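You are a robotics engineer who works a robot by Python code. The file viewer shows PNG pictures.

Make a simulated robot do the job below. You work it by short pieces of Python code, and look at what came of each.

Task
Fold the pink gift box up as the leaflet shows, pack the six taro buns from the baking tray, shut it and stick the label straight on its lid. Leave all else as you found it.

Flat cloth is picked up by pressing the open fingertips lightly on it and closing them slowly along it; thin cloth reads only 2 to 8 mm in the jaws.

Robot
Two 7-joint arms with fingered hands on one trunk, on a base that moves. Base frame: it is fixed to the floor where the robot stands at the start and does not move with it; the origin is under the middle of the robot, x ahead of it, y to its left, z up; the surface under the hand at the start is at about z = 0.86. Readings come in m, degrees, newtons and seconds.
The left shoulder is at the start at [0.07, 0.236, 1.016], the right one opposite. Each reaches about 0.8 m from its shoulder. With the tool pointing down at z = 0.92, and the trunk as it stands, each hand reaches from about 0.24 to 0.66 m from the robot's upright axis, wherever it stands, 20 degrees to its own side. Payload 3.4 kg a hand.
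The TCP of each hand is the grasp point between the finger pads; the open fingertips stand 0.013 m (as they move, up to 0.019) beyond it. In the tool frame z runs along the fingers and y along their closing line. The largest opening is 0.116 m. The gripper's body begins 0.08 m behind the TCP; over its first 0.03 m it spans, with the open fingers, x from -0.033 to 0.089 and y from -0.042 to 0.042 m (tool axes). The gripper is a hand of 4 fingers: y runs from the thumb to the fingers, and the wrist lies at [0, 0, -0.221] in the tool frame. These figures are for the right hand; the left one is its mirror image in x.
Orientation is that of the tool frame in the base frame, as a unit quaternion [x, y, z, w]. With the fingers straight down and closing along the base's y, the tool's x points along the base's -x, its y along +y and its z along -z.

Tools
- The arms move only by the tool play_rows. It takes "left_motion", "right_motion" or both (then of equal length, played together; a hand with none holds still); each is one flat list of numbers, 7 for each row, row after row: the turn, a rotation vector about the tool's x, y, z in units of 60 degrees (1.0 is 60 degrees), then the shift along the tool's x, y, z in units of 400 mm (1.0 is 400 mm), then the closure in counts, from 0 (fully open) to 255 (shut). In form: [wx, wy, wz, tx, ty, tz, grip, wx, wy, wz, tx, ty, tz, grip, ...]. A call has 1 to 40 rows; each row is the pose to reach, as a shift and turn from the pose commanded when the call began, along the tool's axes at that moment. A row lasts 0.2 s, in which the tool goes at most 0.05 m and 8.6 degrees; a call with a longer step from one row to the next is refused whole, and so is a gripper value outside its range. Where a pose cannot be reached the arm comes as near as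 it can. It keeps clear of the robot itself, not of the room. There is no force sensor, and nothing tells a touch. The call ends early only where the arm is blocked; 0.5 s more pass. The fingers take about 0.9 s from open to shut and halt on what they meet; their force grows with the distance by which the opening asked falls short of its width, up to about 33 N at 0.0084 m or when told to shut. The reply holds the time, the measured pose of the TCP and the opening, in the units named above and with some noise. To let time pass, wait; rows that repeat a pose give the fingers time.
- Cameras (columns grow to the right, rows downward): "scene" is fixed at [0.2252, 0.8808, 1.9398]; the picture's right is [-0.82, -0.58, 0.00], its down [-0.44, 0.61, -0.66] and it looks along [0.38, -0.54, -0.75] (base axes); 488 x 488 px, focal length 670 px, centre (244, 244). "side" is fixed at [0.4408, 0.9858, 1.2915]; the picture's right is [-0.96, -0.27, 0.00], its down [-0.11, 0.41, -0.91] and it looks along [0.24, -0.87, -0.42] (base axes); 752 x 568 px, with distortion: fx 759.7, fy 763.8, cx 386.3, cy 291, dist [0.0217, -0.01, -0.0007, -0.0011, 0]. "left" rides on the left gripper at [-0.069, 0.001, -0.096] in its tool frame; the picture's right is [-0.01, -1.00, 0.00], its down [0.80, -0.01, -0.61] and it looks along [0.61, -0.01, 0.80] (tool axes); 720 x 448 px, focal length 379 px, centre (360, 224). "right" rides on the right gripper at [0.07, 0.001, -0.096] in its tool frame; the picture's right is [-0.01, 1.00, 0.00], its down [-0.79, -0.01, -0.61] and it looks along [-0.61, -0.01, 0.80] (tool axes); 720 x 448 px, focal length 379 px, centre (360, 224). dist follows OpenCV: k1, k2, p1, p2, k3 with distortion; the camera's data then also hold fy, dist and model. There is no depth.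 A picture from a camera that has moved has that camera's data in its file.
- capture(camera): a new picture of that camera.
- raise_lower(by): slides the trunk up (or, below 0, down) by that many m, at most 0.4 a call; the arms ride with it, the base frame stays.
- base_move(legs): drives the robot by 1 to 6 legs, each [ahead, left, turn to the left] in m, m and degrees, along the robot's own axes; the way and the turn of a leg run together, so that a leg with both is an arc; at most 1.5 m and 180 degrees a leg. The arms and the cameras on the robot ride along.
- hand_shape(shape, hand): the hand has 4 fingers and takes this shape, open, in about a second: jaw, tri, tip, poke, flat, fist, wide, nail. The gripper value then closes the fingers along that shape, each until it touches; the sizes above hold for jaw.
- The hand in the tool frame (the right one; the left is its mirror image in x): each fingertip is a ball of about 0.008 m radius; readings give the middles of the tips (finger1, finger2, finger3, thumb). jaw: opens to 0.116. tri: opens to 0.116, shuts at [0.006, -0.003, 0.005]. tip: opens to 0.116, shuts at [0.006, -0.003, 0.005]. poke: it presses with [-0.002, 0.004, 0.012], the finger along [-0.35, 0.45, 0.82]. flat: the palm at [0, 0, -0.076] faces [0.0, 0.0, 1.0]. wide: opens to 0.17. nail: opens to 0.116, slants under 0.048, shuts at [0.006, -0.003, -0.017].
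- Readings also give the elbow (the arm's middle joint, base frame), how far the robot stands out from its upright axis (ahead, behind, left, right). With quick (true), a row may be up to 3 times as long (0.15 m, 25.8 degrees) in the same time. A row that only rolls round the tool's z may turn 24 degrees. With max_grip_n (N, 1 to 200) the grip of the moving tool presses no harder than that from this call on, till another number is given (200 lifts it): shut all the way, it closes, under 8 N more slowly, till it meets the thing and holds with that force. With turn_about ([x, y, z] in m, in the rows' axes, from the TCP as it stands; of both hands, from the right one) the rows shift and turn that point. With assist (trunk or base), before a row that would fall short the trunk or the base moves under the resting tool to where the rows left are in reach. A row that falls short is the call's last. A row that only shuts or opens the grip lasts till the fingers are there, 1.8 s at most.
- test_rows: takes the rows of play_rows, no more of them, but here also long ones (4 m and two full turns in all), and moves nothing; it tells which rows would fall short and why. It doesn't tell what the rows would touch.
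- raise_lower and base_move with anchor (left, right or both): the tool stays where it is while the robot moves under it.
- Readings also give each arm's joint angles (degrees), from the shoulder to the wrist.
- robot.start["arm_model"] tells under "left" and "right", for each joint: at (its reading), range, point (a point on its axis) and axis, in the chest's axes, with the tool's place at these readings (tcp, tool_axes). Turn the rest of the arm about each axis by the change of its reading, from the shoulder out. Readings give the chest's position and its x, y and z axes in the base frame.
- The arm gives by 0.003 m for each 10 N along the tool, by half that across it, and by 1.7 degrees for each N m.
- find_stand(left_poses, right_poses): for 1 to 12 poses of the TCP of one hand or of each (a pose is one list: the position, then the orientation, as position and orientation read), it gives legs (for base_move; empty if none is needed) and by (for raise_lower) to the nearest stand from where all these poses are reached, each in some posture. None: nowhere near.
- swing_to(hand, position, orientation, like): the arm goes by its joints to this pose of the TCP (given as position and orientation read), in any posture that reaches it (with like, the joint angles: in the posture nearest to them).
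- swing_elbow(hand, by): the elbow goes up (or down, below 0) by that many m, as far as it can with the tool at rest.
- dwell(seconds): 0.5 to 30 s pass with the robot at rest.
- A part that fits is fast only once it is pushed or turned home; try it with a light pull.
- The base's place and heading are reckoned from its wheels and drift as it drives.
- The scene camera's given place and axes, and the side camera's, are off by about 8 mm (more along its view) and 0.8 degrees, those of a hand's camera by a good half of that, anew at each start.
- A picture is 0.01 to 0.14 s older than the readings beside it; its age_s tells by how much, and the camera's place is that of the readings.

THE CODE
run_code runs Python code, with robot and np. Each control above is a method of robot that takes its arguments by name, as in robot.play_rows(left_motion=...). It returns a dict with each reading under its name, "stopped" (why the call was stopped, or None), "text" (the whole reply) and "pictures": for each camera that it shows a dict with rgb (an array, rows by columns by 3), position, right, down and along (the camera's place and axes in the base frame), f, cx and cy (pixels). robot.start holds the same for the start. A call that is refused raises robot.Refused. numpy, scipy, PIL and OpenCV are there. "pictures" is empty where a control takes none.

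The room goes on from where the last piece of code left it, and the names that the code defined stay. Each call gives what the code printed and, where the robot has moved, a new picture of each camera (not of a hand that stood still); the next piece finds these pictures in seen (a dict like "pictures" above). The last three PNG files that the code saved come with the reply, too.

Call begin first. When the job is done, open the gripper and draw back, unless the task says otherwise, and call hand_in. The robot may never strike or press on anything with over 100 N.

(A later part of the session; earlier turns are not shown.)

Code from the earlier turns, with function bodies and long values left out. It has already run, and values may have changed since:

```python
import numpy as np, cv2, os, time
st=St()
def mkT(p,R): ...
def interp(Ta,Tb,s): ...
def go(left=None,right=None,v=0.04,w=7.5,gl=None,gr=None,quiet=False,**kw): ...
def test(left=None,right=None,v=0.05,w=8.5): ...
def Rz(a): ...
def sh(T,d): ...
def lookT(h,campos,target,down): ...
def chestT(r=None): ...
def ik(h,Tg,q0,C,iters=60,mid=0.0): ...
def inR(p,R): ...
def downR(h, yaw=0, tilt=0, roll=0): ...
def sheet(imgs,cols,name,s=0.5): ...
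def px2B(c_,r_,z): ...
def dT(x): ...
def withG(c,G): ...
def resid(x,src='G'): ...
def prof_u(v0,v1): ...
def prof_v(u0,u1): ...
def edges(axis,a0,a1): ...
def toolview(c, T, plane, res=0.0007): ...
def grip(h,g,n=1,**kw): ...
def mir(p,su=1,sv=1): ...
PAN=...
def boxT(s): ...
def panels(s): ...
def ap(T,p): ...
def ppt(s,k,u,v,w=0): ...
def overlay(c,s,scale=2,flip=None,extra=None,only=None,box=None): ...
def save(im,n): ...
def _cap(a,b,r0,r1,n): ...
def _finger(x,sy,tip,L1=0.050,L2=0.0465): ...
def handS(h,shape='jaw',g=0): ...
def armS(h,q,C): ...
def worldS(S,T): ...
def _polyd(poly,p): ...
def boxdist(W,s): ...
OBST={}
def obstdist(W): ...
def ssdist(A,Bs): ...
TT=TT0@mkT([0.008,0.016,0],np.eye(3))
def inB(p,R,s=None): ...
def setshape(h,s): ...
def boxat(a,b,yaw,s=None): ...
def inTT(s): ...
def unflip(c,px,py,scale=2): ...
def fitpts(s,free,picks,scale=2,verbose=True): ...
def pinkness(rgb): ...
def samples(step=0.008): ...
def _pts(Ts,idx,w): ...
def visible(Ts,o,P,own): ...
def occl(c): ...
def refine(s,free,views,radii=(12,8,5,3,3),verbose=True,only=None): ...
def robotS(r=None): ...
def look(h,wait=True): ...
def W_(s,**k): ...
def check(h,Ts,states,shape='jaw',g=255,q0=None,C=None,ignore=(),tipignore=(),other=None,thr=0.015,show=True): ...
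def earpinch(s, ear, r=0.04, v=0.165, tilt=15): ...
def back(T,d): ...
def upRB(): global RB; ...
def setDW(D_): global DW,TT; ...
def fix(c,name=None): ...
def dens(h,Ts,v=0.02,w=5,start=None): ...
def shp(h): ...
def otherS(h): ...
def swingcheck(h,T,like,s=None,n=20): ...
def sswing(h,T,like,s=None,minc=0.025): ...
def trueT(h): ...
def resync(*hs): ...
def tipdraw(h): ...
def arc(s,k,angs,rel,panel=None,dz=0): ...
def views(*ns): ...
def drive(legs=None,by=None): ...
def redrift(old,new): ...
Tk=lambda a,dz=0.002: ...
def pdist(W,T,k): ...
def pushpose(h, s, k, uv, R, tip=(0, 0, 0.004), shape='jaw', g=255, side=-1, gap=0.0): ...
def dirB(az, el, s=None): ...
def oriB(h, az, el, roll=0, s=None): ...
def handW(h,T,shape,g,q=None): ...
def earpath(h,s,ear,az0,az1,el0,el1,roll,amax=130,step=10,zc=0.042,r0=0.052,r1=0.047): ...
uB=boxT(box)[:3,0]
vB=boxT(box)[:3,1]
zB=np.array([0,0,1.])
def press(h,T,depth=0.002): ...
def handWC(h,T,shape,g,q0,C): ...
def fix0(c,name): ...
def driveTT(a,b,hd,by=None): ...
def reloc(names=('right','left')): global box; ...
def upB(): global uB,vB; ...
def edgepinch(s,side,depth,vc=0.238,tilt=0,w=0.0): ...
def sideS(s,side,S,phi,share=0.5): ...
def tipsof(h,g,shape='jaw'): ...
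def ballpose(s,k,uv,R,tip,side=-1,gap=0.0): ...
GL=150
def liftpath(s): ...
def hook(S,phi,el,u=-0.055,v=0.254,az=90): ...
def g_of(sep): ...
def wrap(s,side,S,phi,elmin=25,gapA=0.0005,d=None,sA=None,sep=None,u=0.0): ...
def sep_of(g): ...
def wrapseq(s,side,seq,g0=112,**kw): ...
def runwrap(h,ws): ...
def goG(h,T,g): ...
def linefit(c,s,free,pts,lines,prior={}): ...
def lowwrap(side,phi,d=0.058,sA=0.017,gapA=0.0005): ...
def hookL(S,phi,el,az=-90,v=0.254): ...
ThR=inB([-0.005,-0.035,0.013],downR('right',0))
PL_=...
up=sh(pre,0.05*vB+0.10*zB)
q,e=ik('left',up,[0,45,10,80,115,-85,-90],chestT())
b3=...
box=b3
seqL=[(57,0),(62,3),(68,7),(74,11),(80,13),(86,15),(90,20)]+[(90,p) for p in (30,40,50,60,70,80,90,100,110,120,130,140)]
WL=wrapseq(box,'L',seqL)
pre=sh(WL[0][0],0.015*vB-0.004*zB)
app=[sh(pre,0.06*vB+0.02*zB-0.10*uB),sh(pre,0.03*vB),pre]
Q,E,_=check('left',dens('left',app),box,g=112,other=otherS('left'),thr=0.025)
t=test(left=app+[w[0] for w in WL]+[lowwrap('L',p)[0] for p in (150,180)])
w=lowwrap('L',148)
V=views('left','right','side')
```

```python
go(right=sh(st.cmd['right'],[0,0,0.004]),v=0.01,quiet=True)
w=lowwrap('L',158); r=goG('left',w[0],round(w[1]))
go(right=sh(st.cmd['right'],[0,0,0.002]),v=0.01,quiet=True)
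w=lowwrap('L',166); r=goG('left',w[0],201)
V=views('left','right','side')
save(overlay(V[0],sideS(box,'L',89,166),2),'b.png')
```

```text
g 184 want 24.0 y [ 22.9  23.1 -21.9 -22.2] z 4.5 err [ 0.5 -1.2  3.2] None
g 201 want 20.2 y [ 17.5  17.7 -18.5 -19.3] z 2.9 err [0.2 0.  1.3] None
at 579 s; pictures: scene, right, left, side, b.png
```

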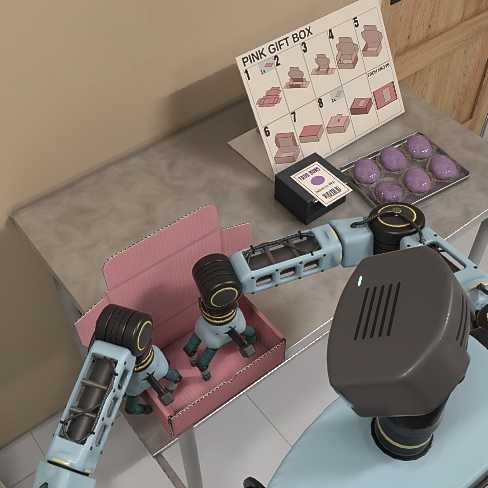

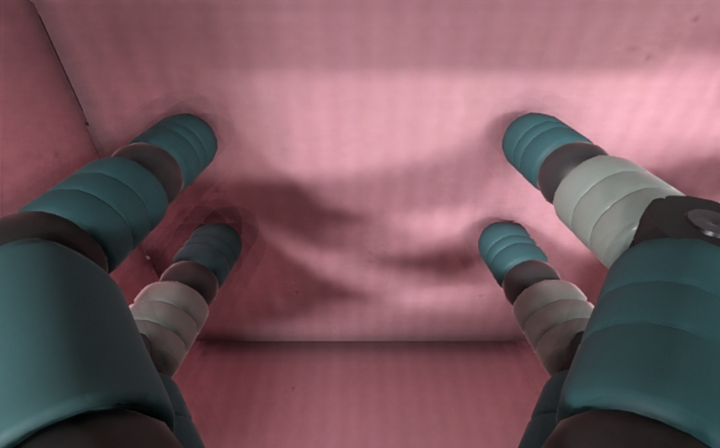

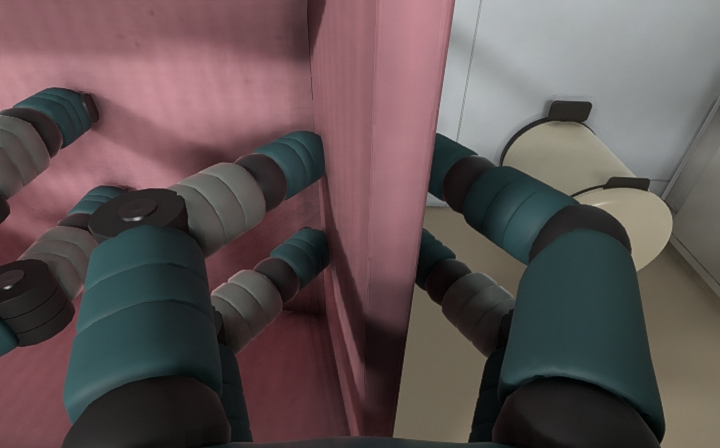

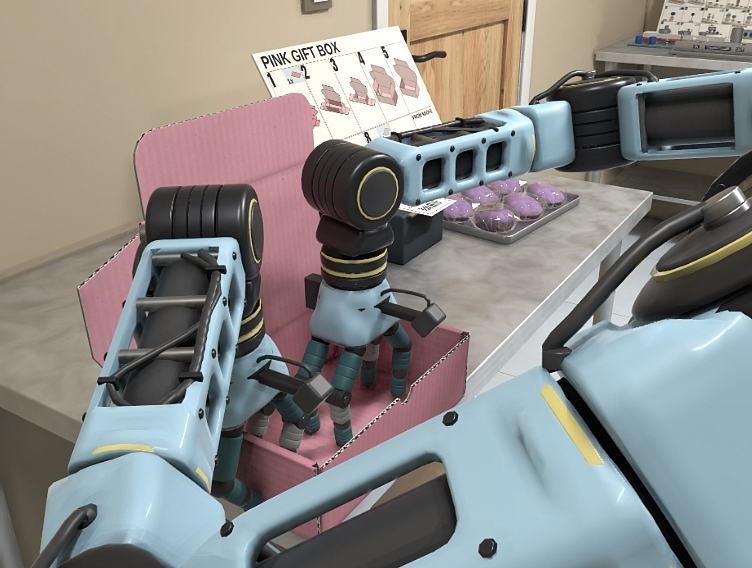

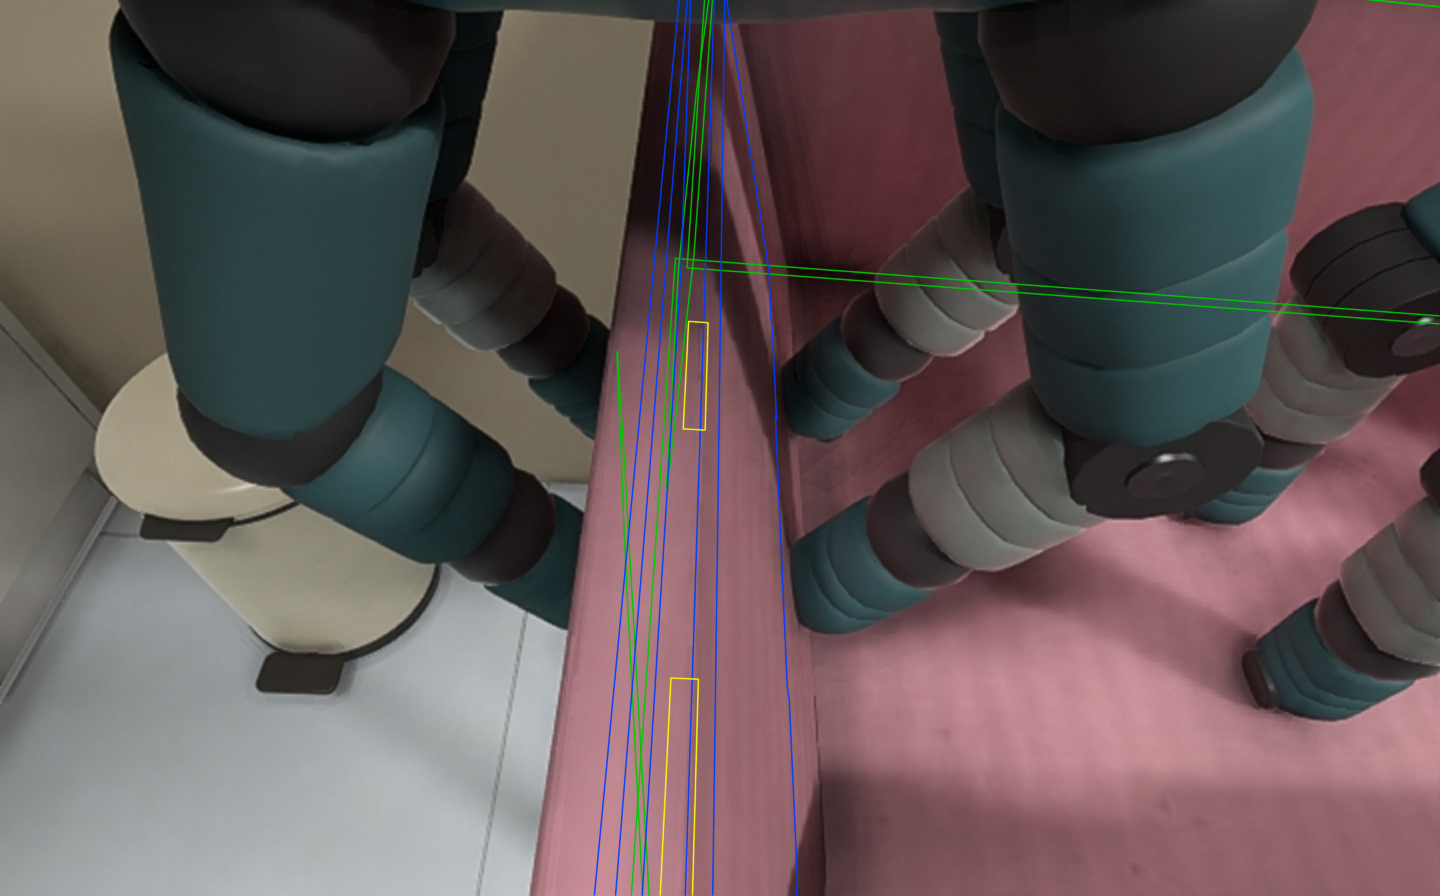

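```python
grip('left',201,max_grip_n=30)
w=lowwrap('L',173); r=goG('left',w[0],222)
V=views('left')
save(overlay(V[0],sideS(box,'L',89,175),2),'b.png')
```

```text
g 222 want 15.4 y [  9.8  10.1 -10.8 -11.3] z 2.0 err [ 1. -1.  1.] None
at 582 s; pictures: scene, left, side, b.png
```

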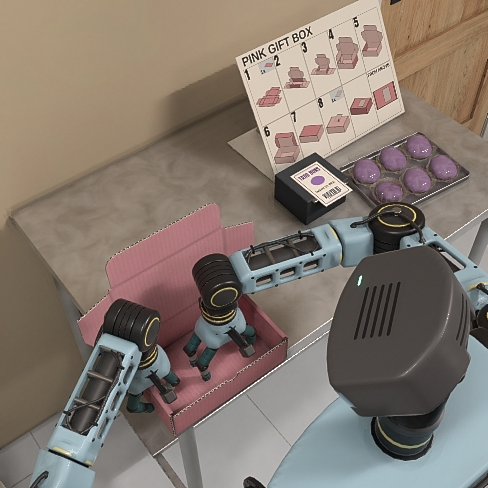

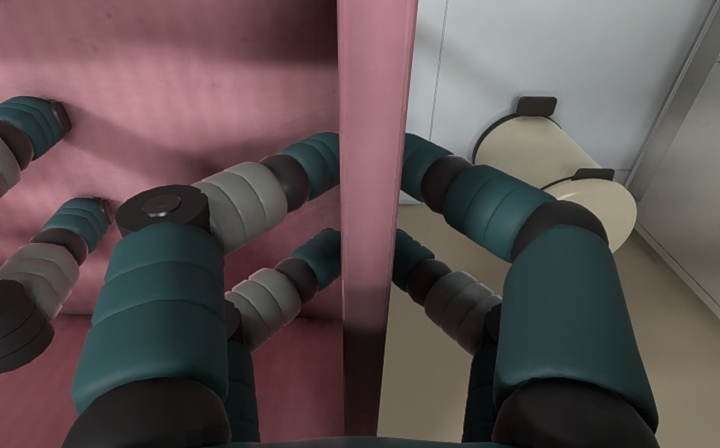

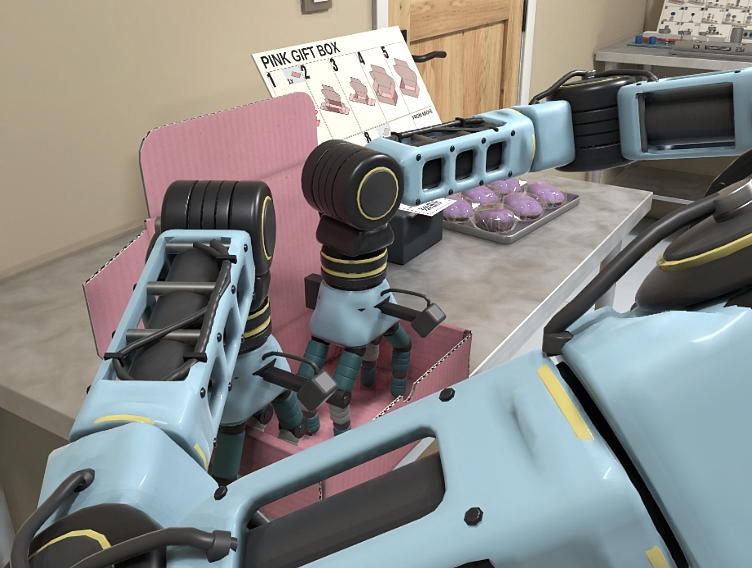

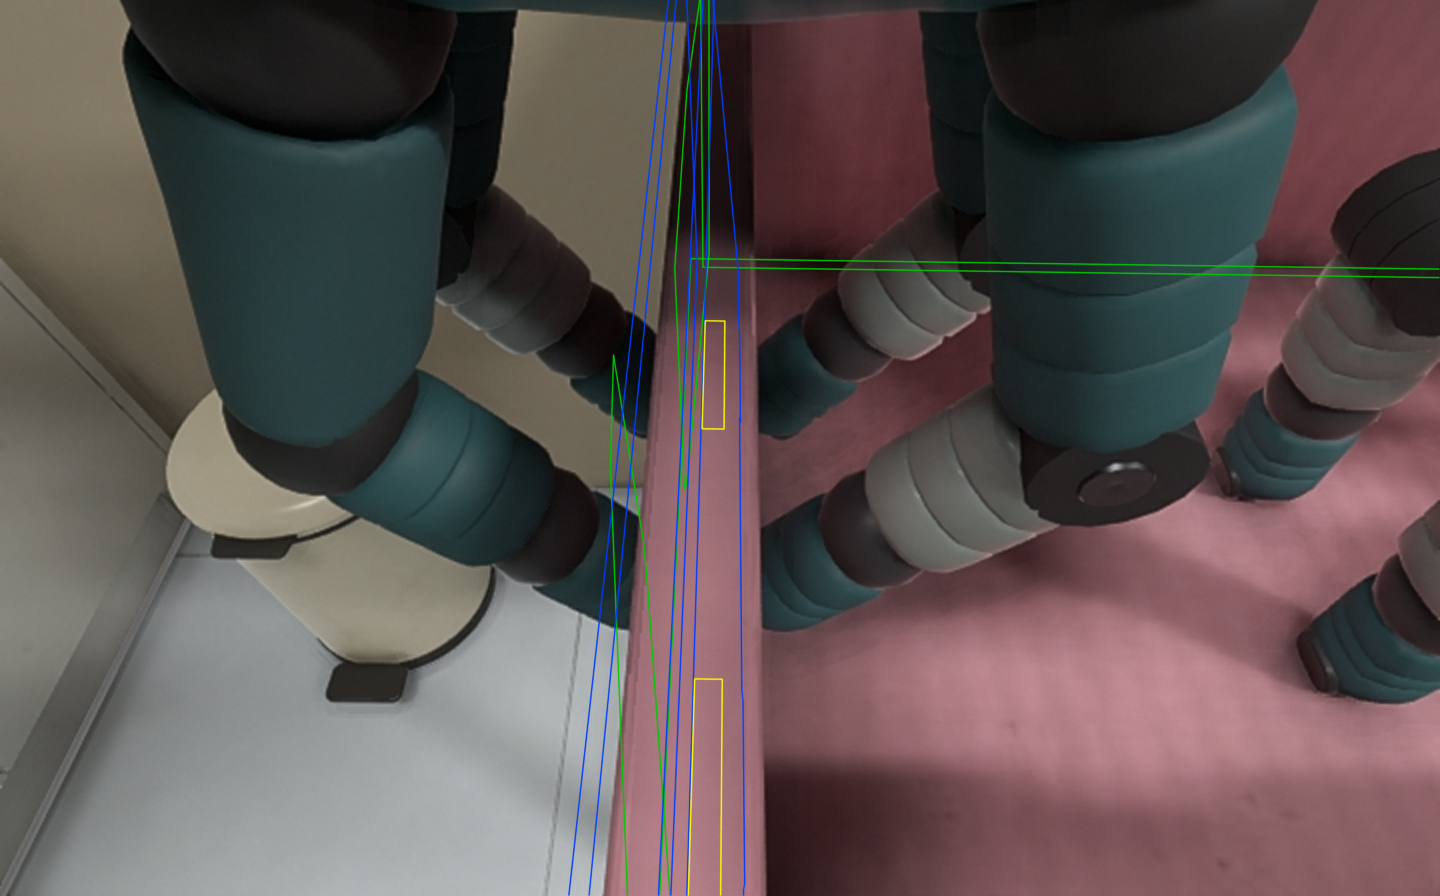

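```python
w=lowwrap('L',178); r=goG('left',w[0],250)
grip('left',200); grip('left',170)
box=sideS(box,'L',89,180); box=W_(box,FL=90,KL=90)
r=go(left=sh(st.cmd['left'],[0,0,0.085]),right=sh(st.cmd['right'],[0,0,0.05]+0.03*vB),v=0.02)
V=views('left','right','side','scene')
box=refine(box,['x','y','yaw','LID'],V)
save(overlay(V[0],box,2),'a.png'); save(V[1]['rgb'][::-1,::-1],'b.png'); print(inTT(box))
```

```text
g 250 want 9.1 y [  8.9   8.9 -10.6 -10.4] z 0.8 err [ 0.2 -2.   2.4] None
left p [0.6896 0.5402 0.9681] err mm [ 0.1 -1.2  1.6] deg 0.3 gap 0.0377 q [80.0, 39.7, -74.4, 107.6, 83.9, -103.7, -22.7]
right p [0.6476 0.4239 0.9258] err mm [-1.7 -1.2 -1.5] deg 0.4 gap 0.0795 q [80.7, 13.6, -82.7, 91.2, 80.6, -95.0, -14.7]
refine x=0.6563(0.2) y=0.4280(0.1) yaw=-17.3(0.1) LID=0.2(0.2) | n 271 med 0.49
[ 0.0669 -0.1124]
at 587 s; pictures: scene, right, left, side, a.png, b.png
```

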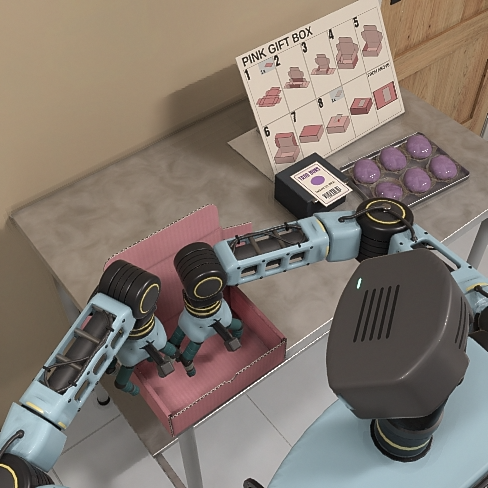

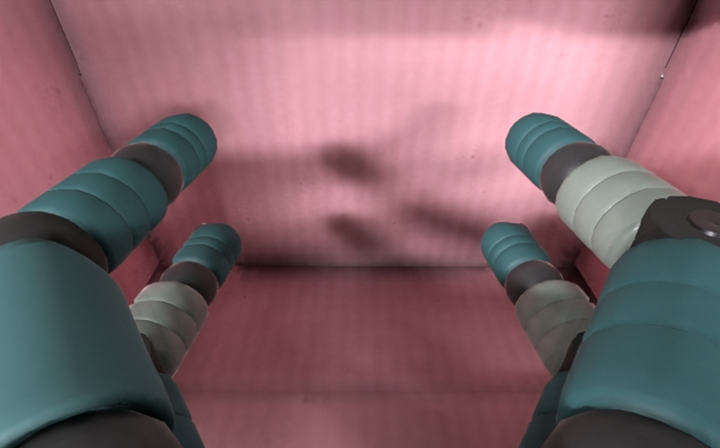

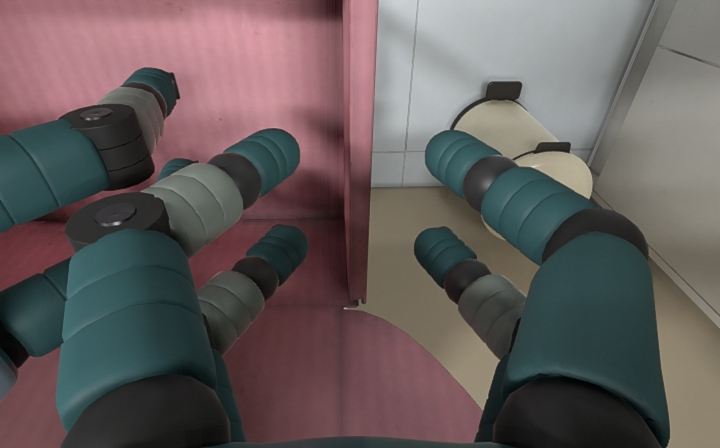

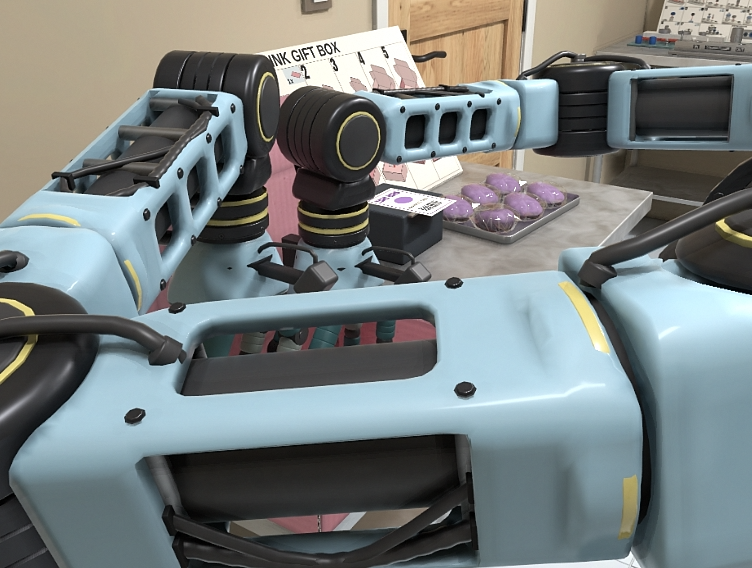

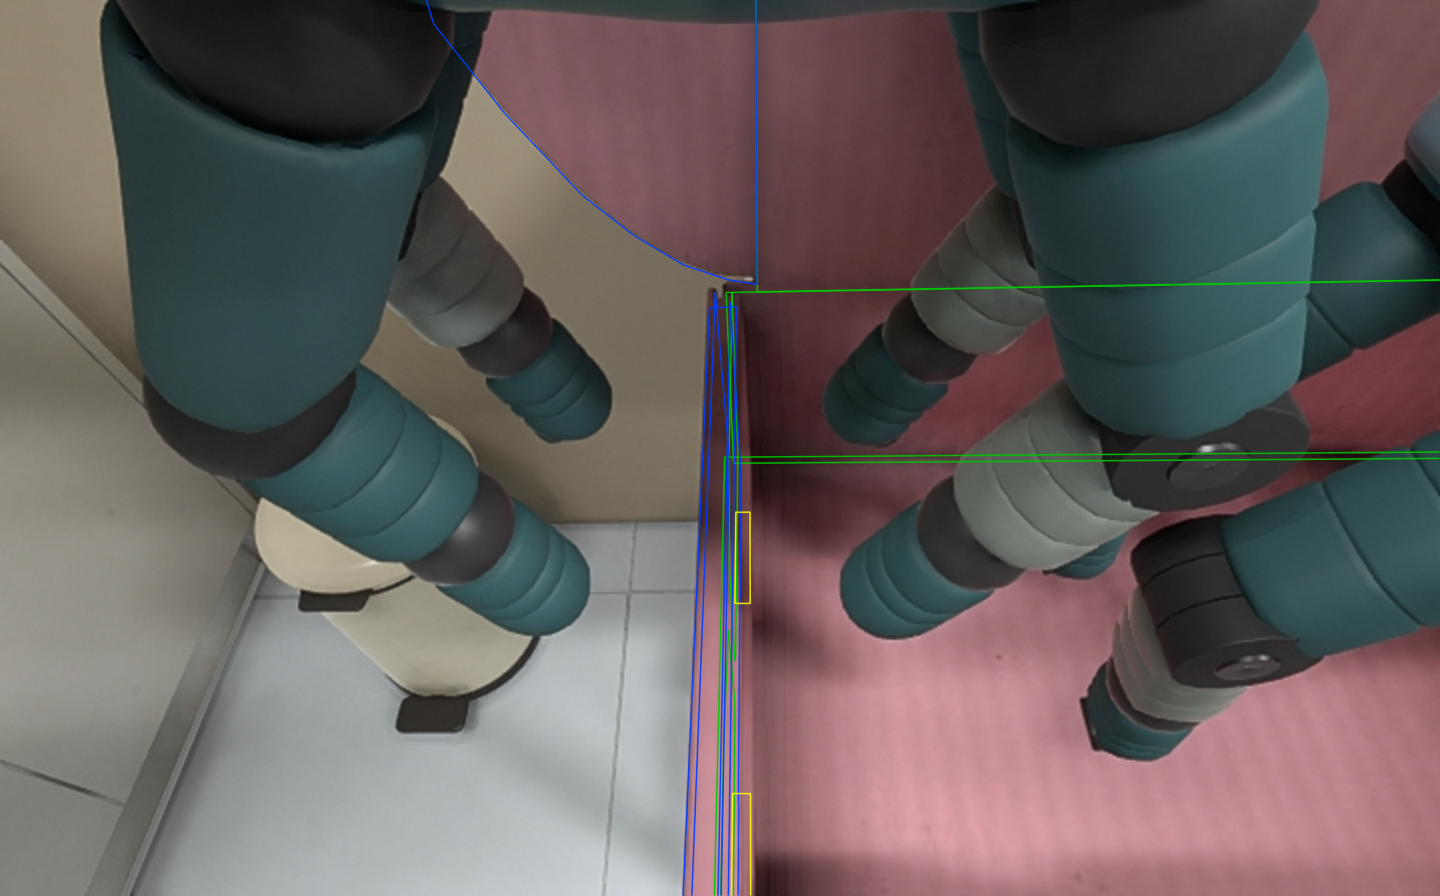

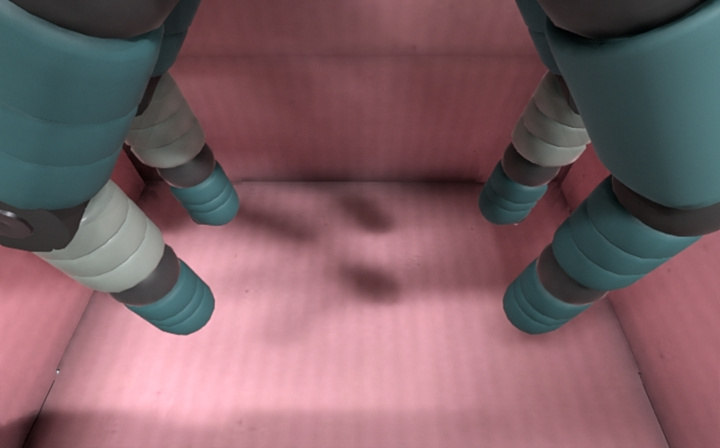

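```python
upB()
def TTp(a,b,z): 
    p=ap(TT,[a,b,0]); p[2]=z; return p
aT,bT=TT[:3,0],TT[:3,1]
print('TT',np.round(TT,3))
Tr1=sh(st.cmd['right'],np.array([0,0,0.10])-0.02*uB-0.02*vB)
Tr2=mkT(TTp(0.02,-0.52,1.06),st.cmd['right'][:3,:3])
print(test(right=[Tr1,Tr2]))
check('right',dens('right',[Tr1,Tr2]),box,'jaw',80,other=otherS('right'))
Tl=inB([0,0.119,0.030],np.linalg.inv(boxT(box)[:3,:3])@oriB('left',0,90,180))
print(np.round(st.cmd['left'][:3,:3],3)); print(np.round(Tl[:3,:3],3))
tgt=boxat(0.135,-0.255,-17.0); print(tgt)
```

```text
TT [[ 0.959  0.284  0.     0.624]
 [-0.284  0.959  0.     0.555]
 [ 0.     0.     1.     0.   ]
 [ 0.     0.     0.     1.   ]]
every row is in reach
right fingertips at the last pose, as now bent (base frame): [[0.489, 0.101, 1.055], [0.526, 0.091, 1.054], [0.498, -0.001, 1.054], [0.462, 0.01, 1.054]]
 IKerr 0.0000 margin 8 q0 [ 88.  14. -87.  91.  88. -92. -14.] q1 [ 109.   79.  -90.  107.   99. -107.  -62.] elbowmin 91
  near: other 5.9@1 
[[ 0.958 -0.286  0.015]
 [-0.286 -0.957  0.051]
 [ 0.    -0.053 -0.999]]
[[ 0.955 -0.298  0.   ]
 [-0.298 -0.955 -0.   ]
 [ 0.    -0.    -1.   ]]
{'x': np.float64(0.6811032742140631), 'y': np.float64(0.2719668248948616), 'yaw': -17.0}
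at 587 s; pictures: scene, side
```

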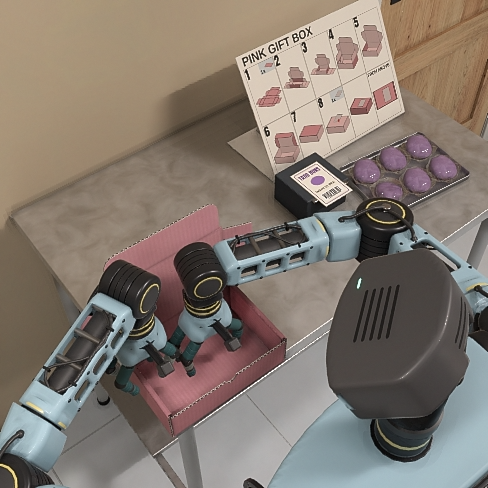

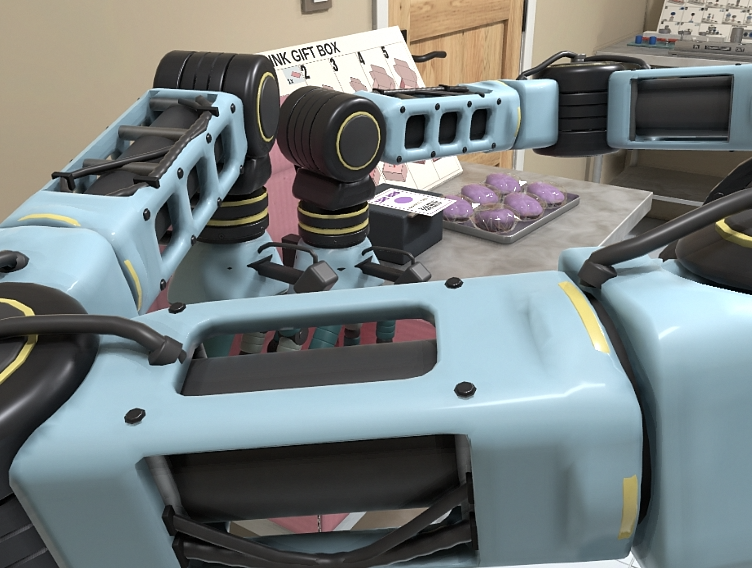

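```python
Tr0=sh(st.cmd['right'],np.array([0,0,0.02])-0.025*vB)
Tr1=sh(Tr0,np.array([0,0,0.06])-0.02*uB)
Tr2=mkT(TTp(0.05,-0.52,1.03),st.cmd['right'][:3,:3])
check('right',dens('right',[Tr0,Tr1,Tr2]),box,'jaw',80,other=otherS('right'))
r=go(right=[Tr0,Tr1,Tr2],v=0.03)
resync('left')
Tl=inB([0,0.1205,0.036],np.linalg.inv(boxT(box)[:3,:3])@oriB('left',0,90,180))
r=go(left=[sh(Tl,[0,0,0.06]),Tl],v=0.02)
grip('left',255,max_grip_n=20)
print(st.last['left_fingertips'])
V=views('left','scene')
box=refine(box,['x','y','yaw'],V)
```

```text
IKerr 0.0000 margin 14 q0 [ 87.  15. -88.  91.  87. -92. -15.] q1 [ 104.   75.  -91.  102.   96. -101.  -64.] elbowmin 91
  near: 
right p [0.5222 0.0407 1.0296] err mm [-2.2 -1.3 -0.4] deg 0.3 gap 0.0795 q [84.2, 75.8, -68.8, 102.9, 92.0, -105.1, -64.2]
resync left [ 0.1 -0.5  0.5] 0.23
left p [0.6913 0.5441 0.8987] err mm [-0.9  1.1  0.9] deg 0.4 gap 0.0379 q [71.8, 42.4, -77.4, 107.1, 77.3, -94.1, -26.4]
[[-0.0187, 0.0116, 0.0038], [0.0197, 0.0118, 0.0049], [0.019, -0.0085, 0.0031], [-0.0192, -0.0085, 0.0045]]
refine x=0.6566(0.2) y=0.4272(0.1) yaw=-17.2(0.1) | n 296 med 0.42
at 596 s; pictures: scene, right, left, side
```

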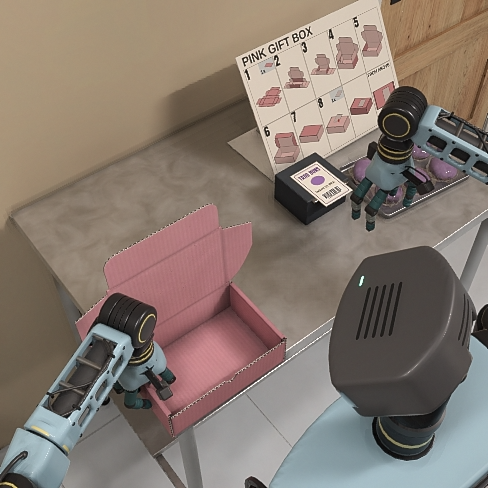

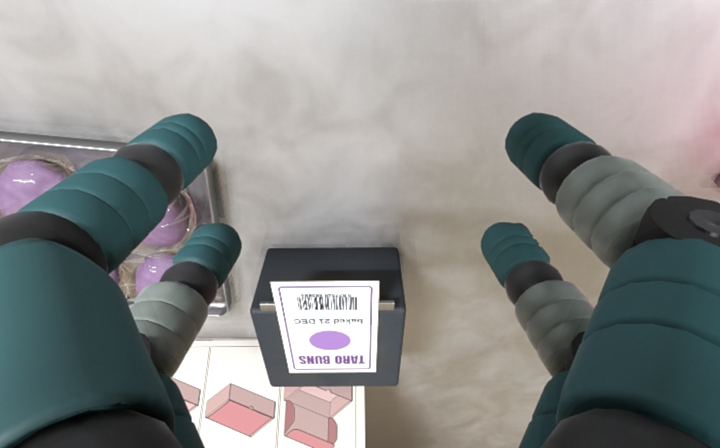

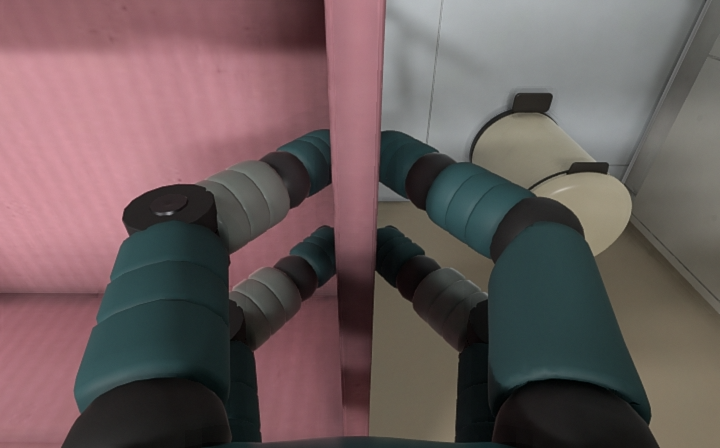

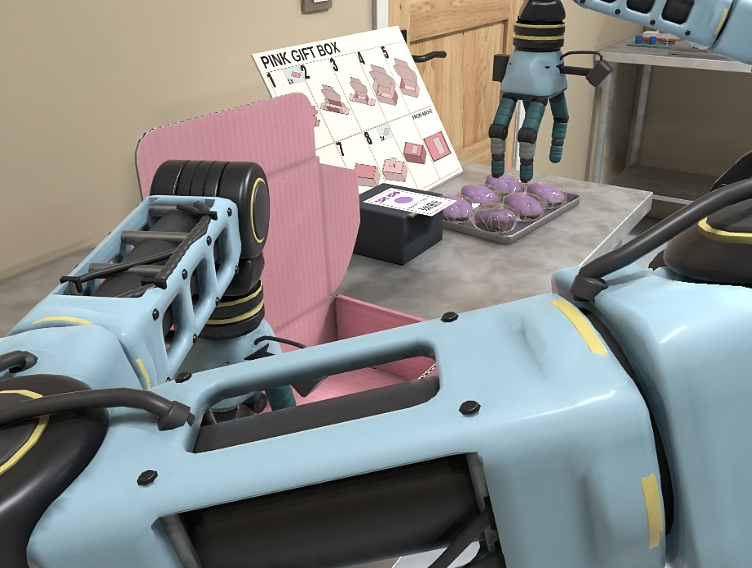

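```python
tgt=W_(box,**boxat(0.13,-0.26,-16.5))
D=boxT(tgt)@np.linalg.inv(boxT(box))
T1=sh(D@st.cmd['left'],[0,0,0.0005])
Ts=[interp(st.cmd['left'],T1,s) for s in np.linspace(0,1,13)[1:]]
print(test(left=Ts)[:60]); check('left',Ts,box,'jaw',255,ignore=list(PAN),other=otherS('left'))
r=go(left=Ts,v=0.012)
box=tgt; upB()
grip('left',170)
r=go(left=[sh(st.cmd['left'],[0,0,0.07]),sh(st.cmd['left'],np.array([0,0,0.10])-0.06*uB)],v=0.03)
V=views('left','scene','side')
box=refine(box,['x','y','yaw','LID','F','K'],V); upB(); print(inTT(box))
save(overlay(V[1],box,3,box=(60,120,400,420)),'a.png')
```

```text
every row is in reach
left fingertips at the last pose, as n
 IKerr 0.0000 margin 24 q0 [ 77.  40. -83. 104.  80. -91. -26.] q1 [ 85.   9. -93.  71.  87. -85. -27.] elbowmin 71
  near: 
left p [0.7105 0.3841 0.9004] err mm [ 1.3 -0.8  2.1] deg 0.2 gap 0.0057 q [76.0, 8.7, -78.6, 71.3, 73.8, -94.0, -28.1]
left p [0.6522 0.4014 0.9991] err mm [ 0.6 -0.5  0.8] deg 0.3 gap 0.0393 q [84.5, 13.8, -75.5, 89.4, 84.1, -103.0, -14.6]
refine x=0.6771(0.2) y=0.2696(0.2) yaw=-16.6(0.1) LID=0.3(1.4) F=87.2(0.2) K=87.1(1.0) | n 378 med 0.62
[ 0.1319 -0.2584]
at 606 s; pictures: scene, left, side, a.png
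```

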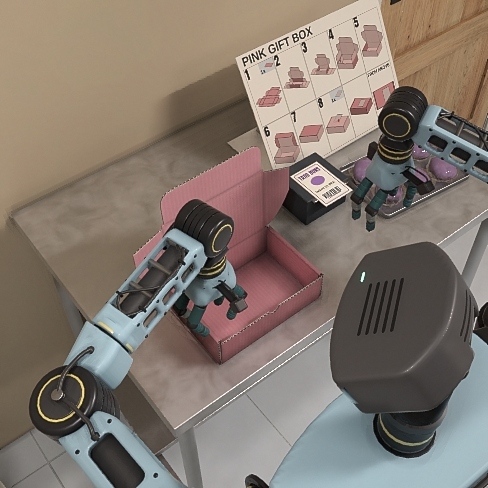

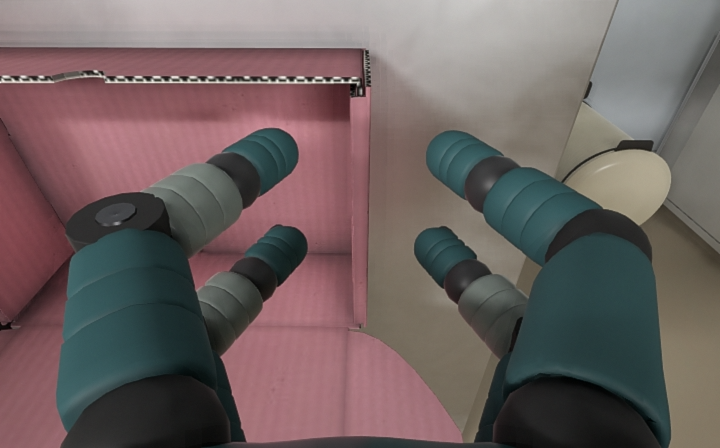

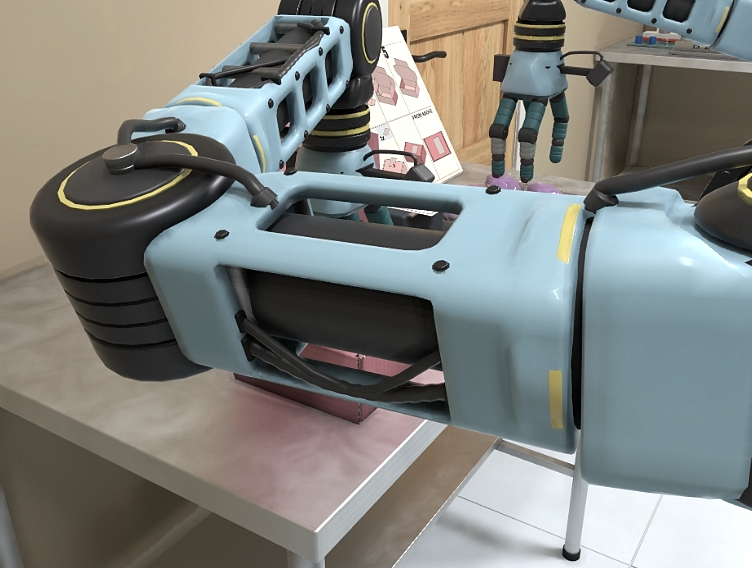

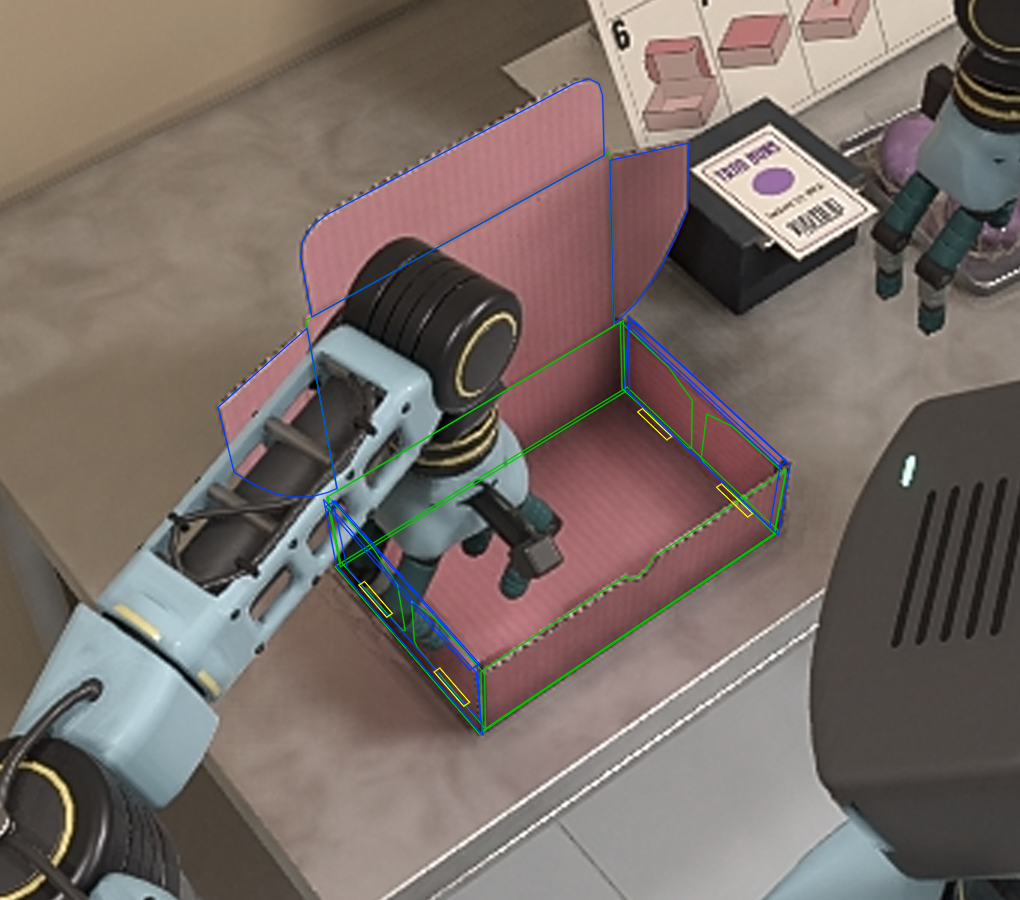

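```python
import dis,inspect
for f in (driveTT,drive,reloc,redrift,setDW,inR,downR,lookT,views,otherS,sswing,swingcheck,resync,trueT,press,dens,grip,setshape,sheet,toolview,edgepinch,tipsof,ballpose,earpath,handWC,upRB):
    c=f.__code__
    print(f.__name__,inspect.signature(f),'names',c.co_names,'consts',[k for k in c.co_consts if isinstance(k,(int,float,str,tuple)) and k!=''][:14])
print([k for k in st.last.keys()])
print({k:(np.round(v[1],3),np.round(v[2],3)) for k,v in OBST.items()})
```

```text
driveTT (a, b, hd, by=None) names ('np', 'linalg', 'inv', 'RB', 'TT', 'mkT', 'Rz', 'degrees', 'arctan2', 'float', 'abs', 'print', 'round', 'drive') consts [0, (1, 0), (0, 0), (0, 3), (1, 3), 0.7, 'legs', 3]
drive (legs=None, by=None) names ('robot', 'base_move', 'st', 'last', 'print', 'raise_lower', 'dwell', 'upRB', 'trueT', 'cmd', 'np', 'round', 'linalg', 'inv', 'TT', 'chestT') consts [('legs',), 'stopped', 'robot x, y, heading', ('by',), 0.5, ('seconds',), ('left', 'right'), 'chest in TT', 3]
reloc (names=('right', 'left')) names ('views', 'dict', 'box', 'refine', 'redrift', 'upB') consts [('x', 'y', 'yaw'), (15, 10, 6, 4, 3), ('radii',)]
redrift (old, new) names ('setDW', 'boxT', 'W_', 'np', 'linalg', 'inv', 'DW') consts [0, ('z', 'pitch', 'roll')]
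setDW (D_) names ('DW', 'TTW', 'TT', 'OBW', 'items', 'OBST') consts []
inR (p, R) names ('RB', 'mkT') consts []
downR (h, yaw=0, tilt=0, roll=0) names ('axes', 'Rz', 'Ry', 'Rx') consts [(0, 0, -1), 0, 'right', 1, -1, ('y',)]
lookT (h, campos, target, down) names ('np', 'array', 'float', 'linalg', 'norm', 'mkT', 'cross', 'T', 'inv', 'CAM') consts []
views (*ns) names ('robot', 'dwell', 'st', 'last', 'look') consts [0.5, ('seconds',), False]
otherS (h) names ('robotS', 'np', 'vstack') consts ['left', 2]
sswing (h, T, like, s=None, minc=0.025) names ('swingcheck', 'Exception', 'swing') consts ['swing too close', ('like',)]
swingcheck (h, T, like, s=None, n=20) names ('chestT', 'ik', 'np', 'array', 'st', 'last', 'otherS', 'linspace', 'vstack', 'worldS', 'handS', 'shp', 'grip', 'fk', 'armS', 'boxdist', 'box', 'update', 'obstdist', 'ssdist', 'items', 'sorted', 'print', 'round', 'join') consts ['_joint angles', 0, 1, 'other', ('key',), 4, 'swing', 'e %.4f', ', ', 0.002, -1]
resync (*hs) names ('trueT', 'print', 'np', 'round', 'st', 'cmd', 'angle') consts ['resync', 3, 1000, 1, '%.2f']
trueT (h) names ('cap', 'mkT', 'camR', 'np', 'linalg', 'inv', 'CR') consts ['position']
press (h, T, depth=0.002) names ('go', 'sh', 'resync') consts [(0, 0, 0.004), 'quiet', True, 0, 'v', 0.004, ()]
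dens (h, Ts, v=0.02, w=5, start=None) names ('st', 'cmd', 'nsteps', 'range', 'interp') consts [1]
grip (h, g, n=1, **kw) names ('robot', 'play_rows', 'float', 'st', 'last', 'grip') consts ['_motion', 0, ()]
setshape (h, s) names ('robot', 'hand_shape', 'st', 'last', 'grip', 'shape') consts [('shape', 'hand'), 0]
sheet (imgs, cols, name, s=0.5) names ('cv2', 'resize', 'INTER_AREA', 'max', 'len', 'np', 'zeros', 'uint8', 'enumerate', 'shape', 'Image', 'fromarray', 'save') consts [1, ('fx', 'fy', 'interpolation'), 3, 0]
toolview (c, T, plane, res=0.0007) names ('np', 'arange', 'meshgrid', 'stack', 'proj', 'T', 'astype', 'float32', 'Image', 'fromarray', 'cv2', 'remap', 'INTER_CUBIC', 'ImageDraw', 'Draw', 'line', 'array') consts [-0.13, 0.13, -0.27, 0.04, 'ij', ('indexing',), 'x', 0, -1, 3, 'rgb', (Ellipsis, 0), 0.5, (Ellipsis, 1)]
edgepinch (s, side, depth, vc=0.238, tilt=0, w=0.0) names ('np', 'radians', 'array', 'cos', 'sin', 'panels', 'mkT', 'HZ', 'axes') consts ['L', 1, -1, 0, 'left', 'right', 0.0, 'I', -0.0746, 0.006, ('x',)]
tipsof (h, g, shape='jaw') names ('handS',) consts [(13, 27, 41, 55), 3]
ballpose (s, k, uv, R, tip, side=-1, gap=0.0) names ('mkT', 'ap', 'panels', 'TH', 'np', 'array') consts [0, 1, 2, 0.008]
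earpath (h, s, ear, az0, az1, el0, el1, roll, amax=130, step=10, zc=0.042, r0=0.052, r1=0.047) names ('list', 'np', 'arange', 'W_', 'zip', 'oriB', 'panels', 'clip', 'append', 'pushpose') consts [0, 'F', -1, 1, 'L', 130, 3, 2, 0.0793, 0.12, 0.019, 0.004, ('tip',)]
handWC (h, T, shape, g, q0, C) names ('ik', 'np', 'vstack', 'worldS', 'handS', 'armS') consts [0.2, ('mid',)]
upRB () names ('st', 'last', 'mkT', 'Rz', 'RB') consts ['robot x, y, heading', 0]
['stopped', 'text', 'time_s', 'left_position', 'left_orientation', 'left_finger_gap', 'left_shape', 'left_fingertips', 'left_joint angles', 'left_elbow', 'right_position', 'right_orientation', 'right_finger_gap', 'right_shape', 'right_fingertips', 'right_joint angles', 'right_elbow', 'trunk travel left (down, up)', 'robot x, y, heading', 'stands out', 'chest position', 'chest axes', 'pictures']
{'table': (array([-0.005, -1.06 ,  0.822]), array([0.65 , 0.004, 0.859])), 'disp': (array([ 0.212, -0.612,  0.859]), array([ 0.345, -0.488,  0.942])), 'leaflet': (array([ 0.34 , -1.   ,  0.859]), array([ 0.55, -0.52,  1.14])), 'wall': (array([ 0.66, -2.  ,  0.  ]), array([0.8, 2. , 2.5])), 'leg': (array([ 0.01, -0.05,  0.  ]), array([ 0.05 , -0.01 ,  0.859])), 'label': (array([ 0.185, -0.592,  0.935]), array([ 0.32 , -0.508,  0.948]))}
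at 606 s; pictures: none, as the robot has not moved
```

```python
r=go(left=mkT(TTp(0.04,-0.08,1.03),st.cmd['left'][:3,:3]),v=0.04)
driveTT(-0.36,-0.42,0)
setshape('right','wide')
reloc(('left',))
V=views('left','right','scene')
save(overlay(V[0],box,2),'a.png'); save(cv2.resize(V[1]['rgb'][::-1,::-1],None,fx=2,fy=2,interpolation=cv2.INTER_CUBIC),'b.png')
print(st.last['trunk travel left (down, up)'])
```

```text
left p [0.6401 0.4675 1.0318] err mm [0.4 0.8 1.8] deg 0.3 gap 0.0393 q [90.7, 27.7, -77.2, 104.4, 93.8, -102.5, -11.6]
legs [[ 0.033 -0.294  0.   ]
 [ 0.     0.     1.612]]
None [0.1588, 0.2476, -16.3]
chest in TT [-0.356 -0.429  1.176]
refine x=0.6725(0.1) y=0.2650(0.1) yaw=-16.1(0.1) | n 167 med 0.99
[-0.683, 0.257]
at 612 s; pictures: scene, right, left, side, a.png, b.png
```

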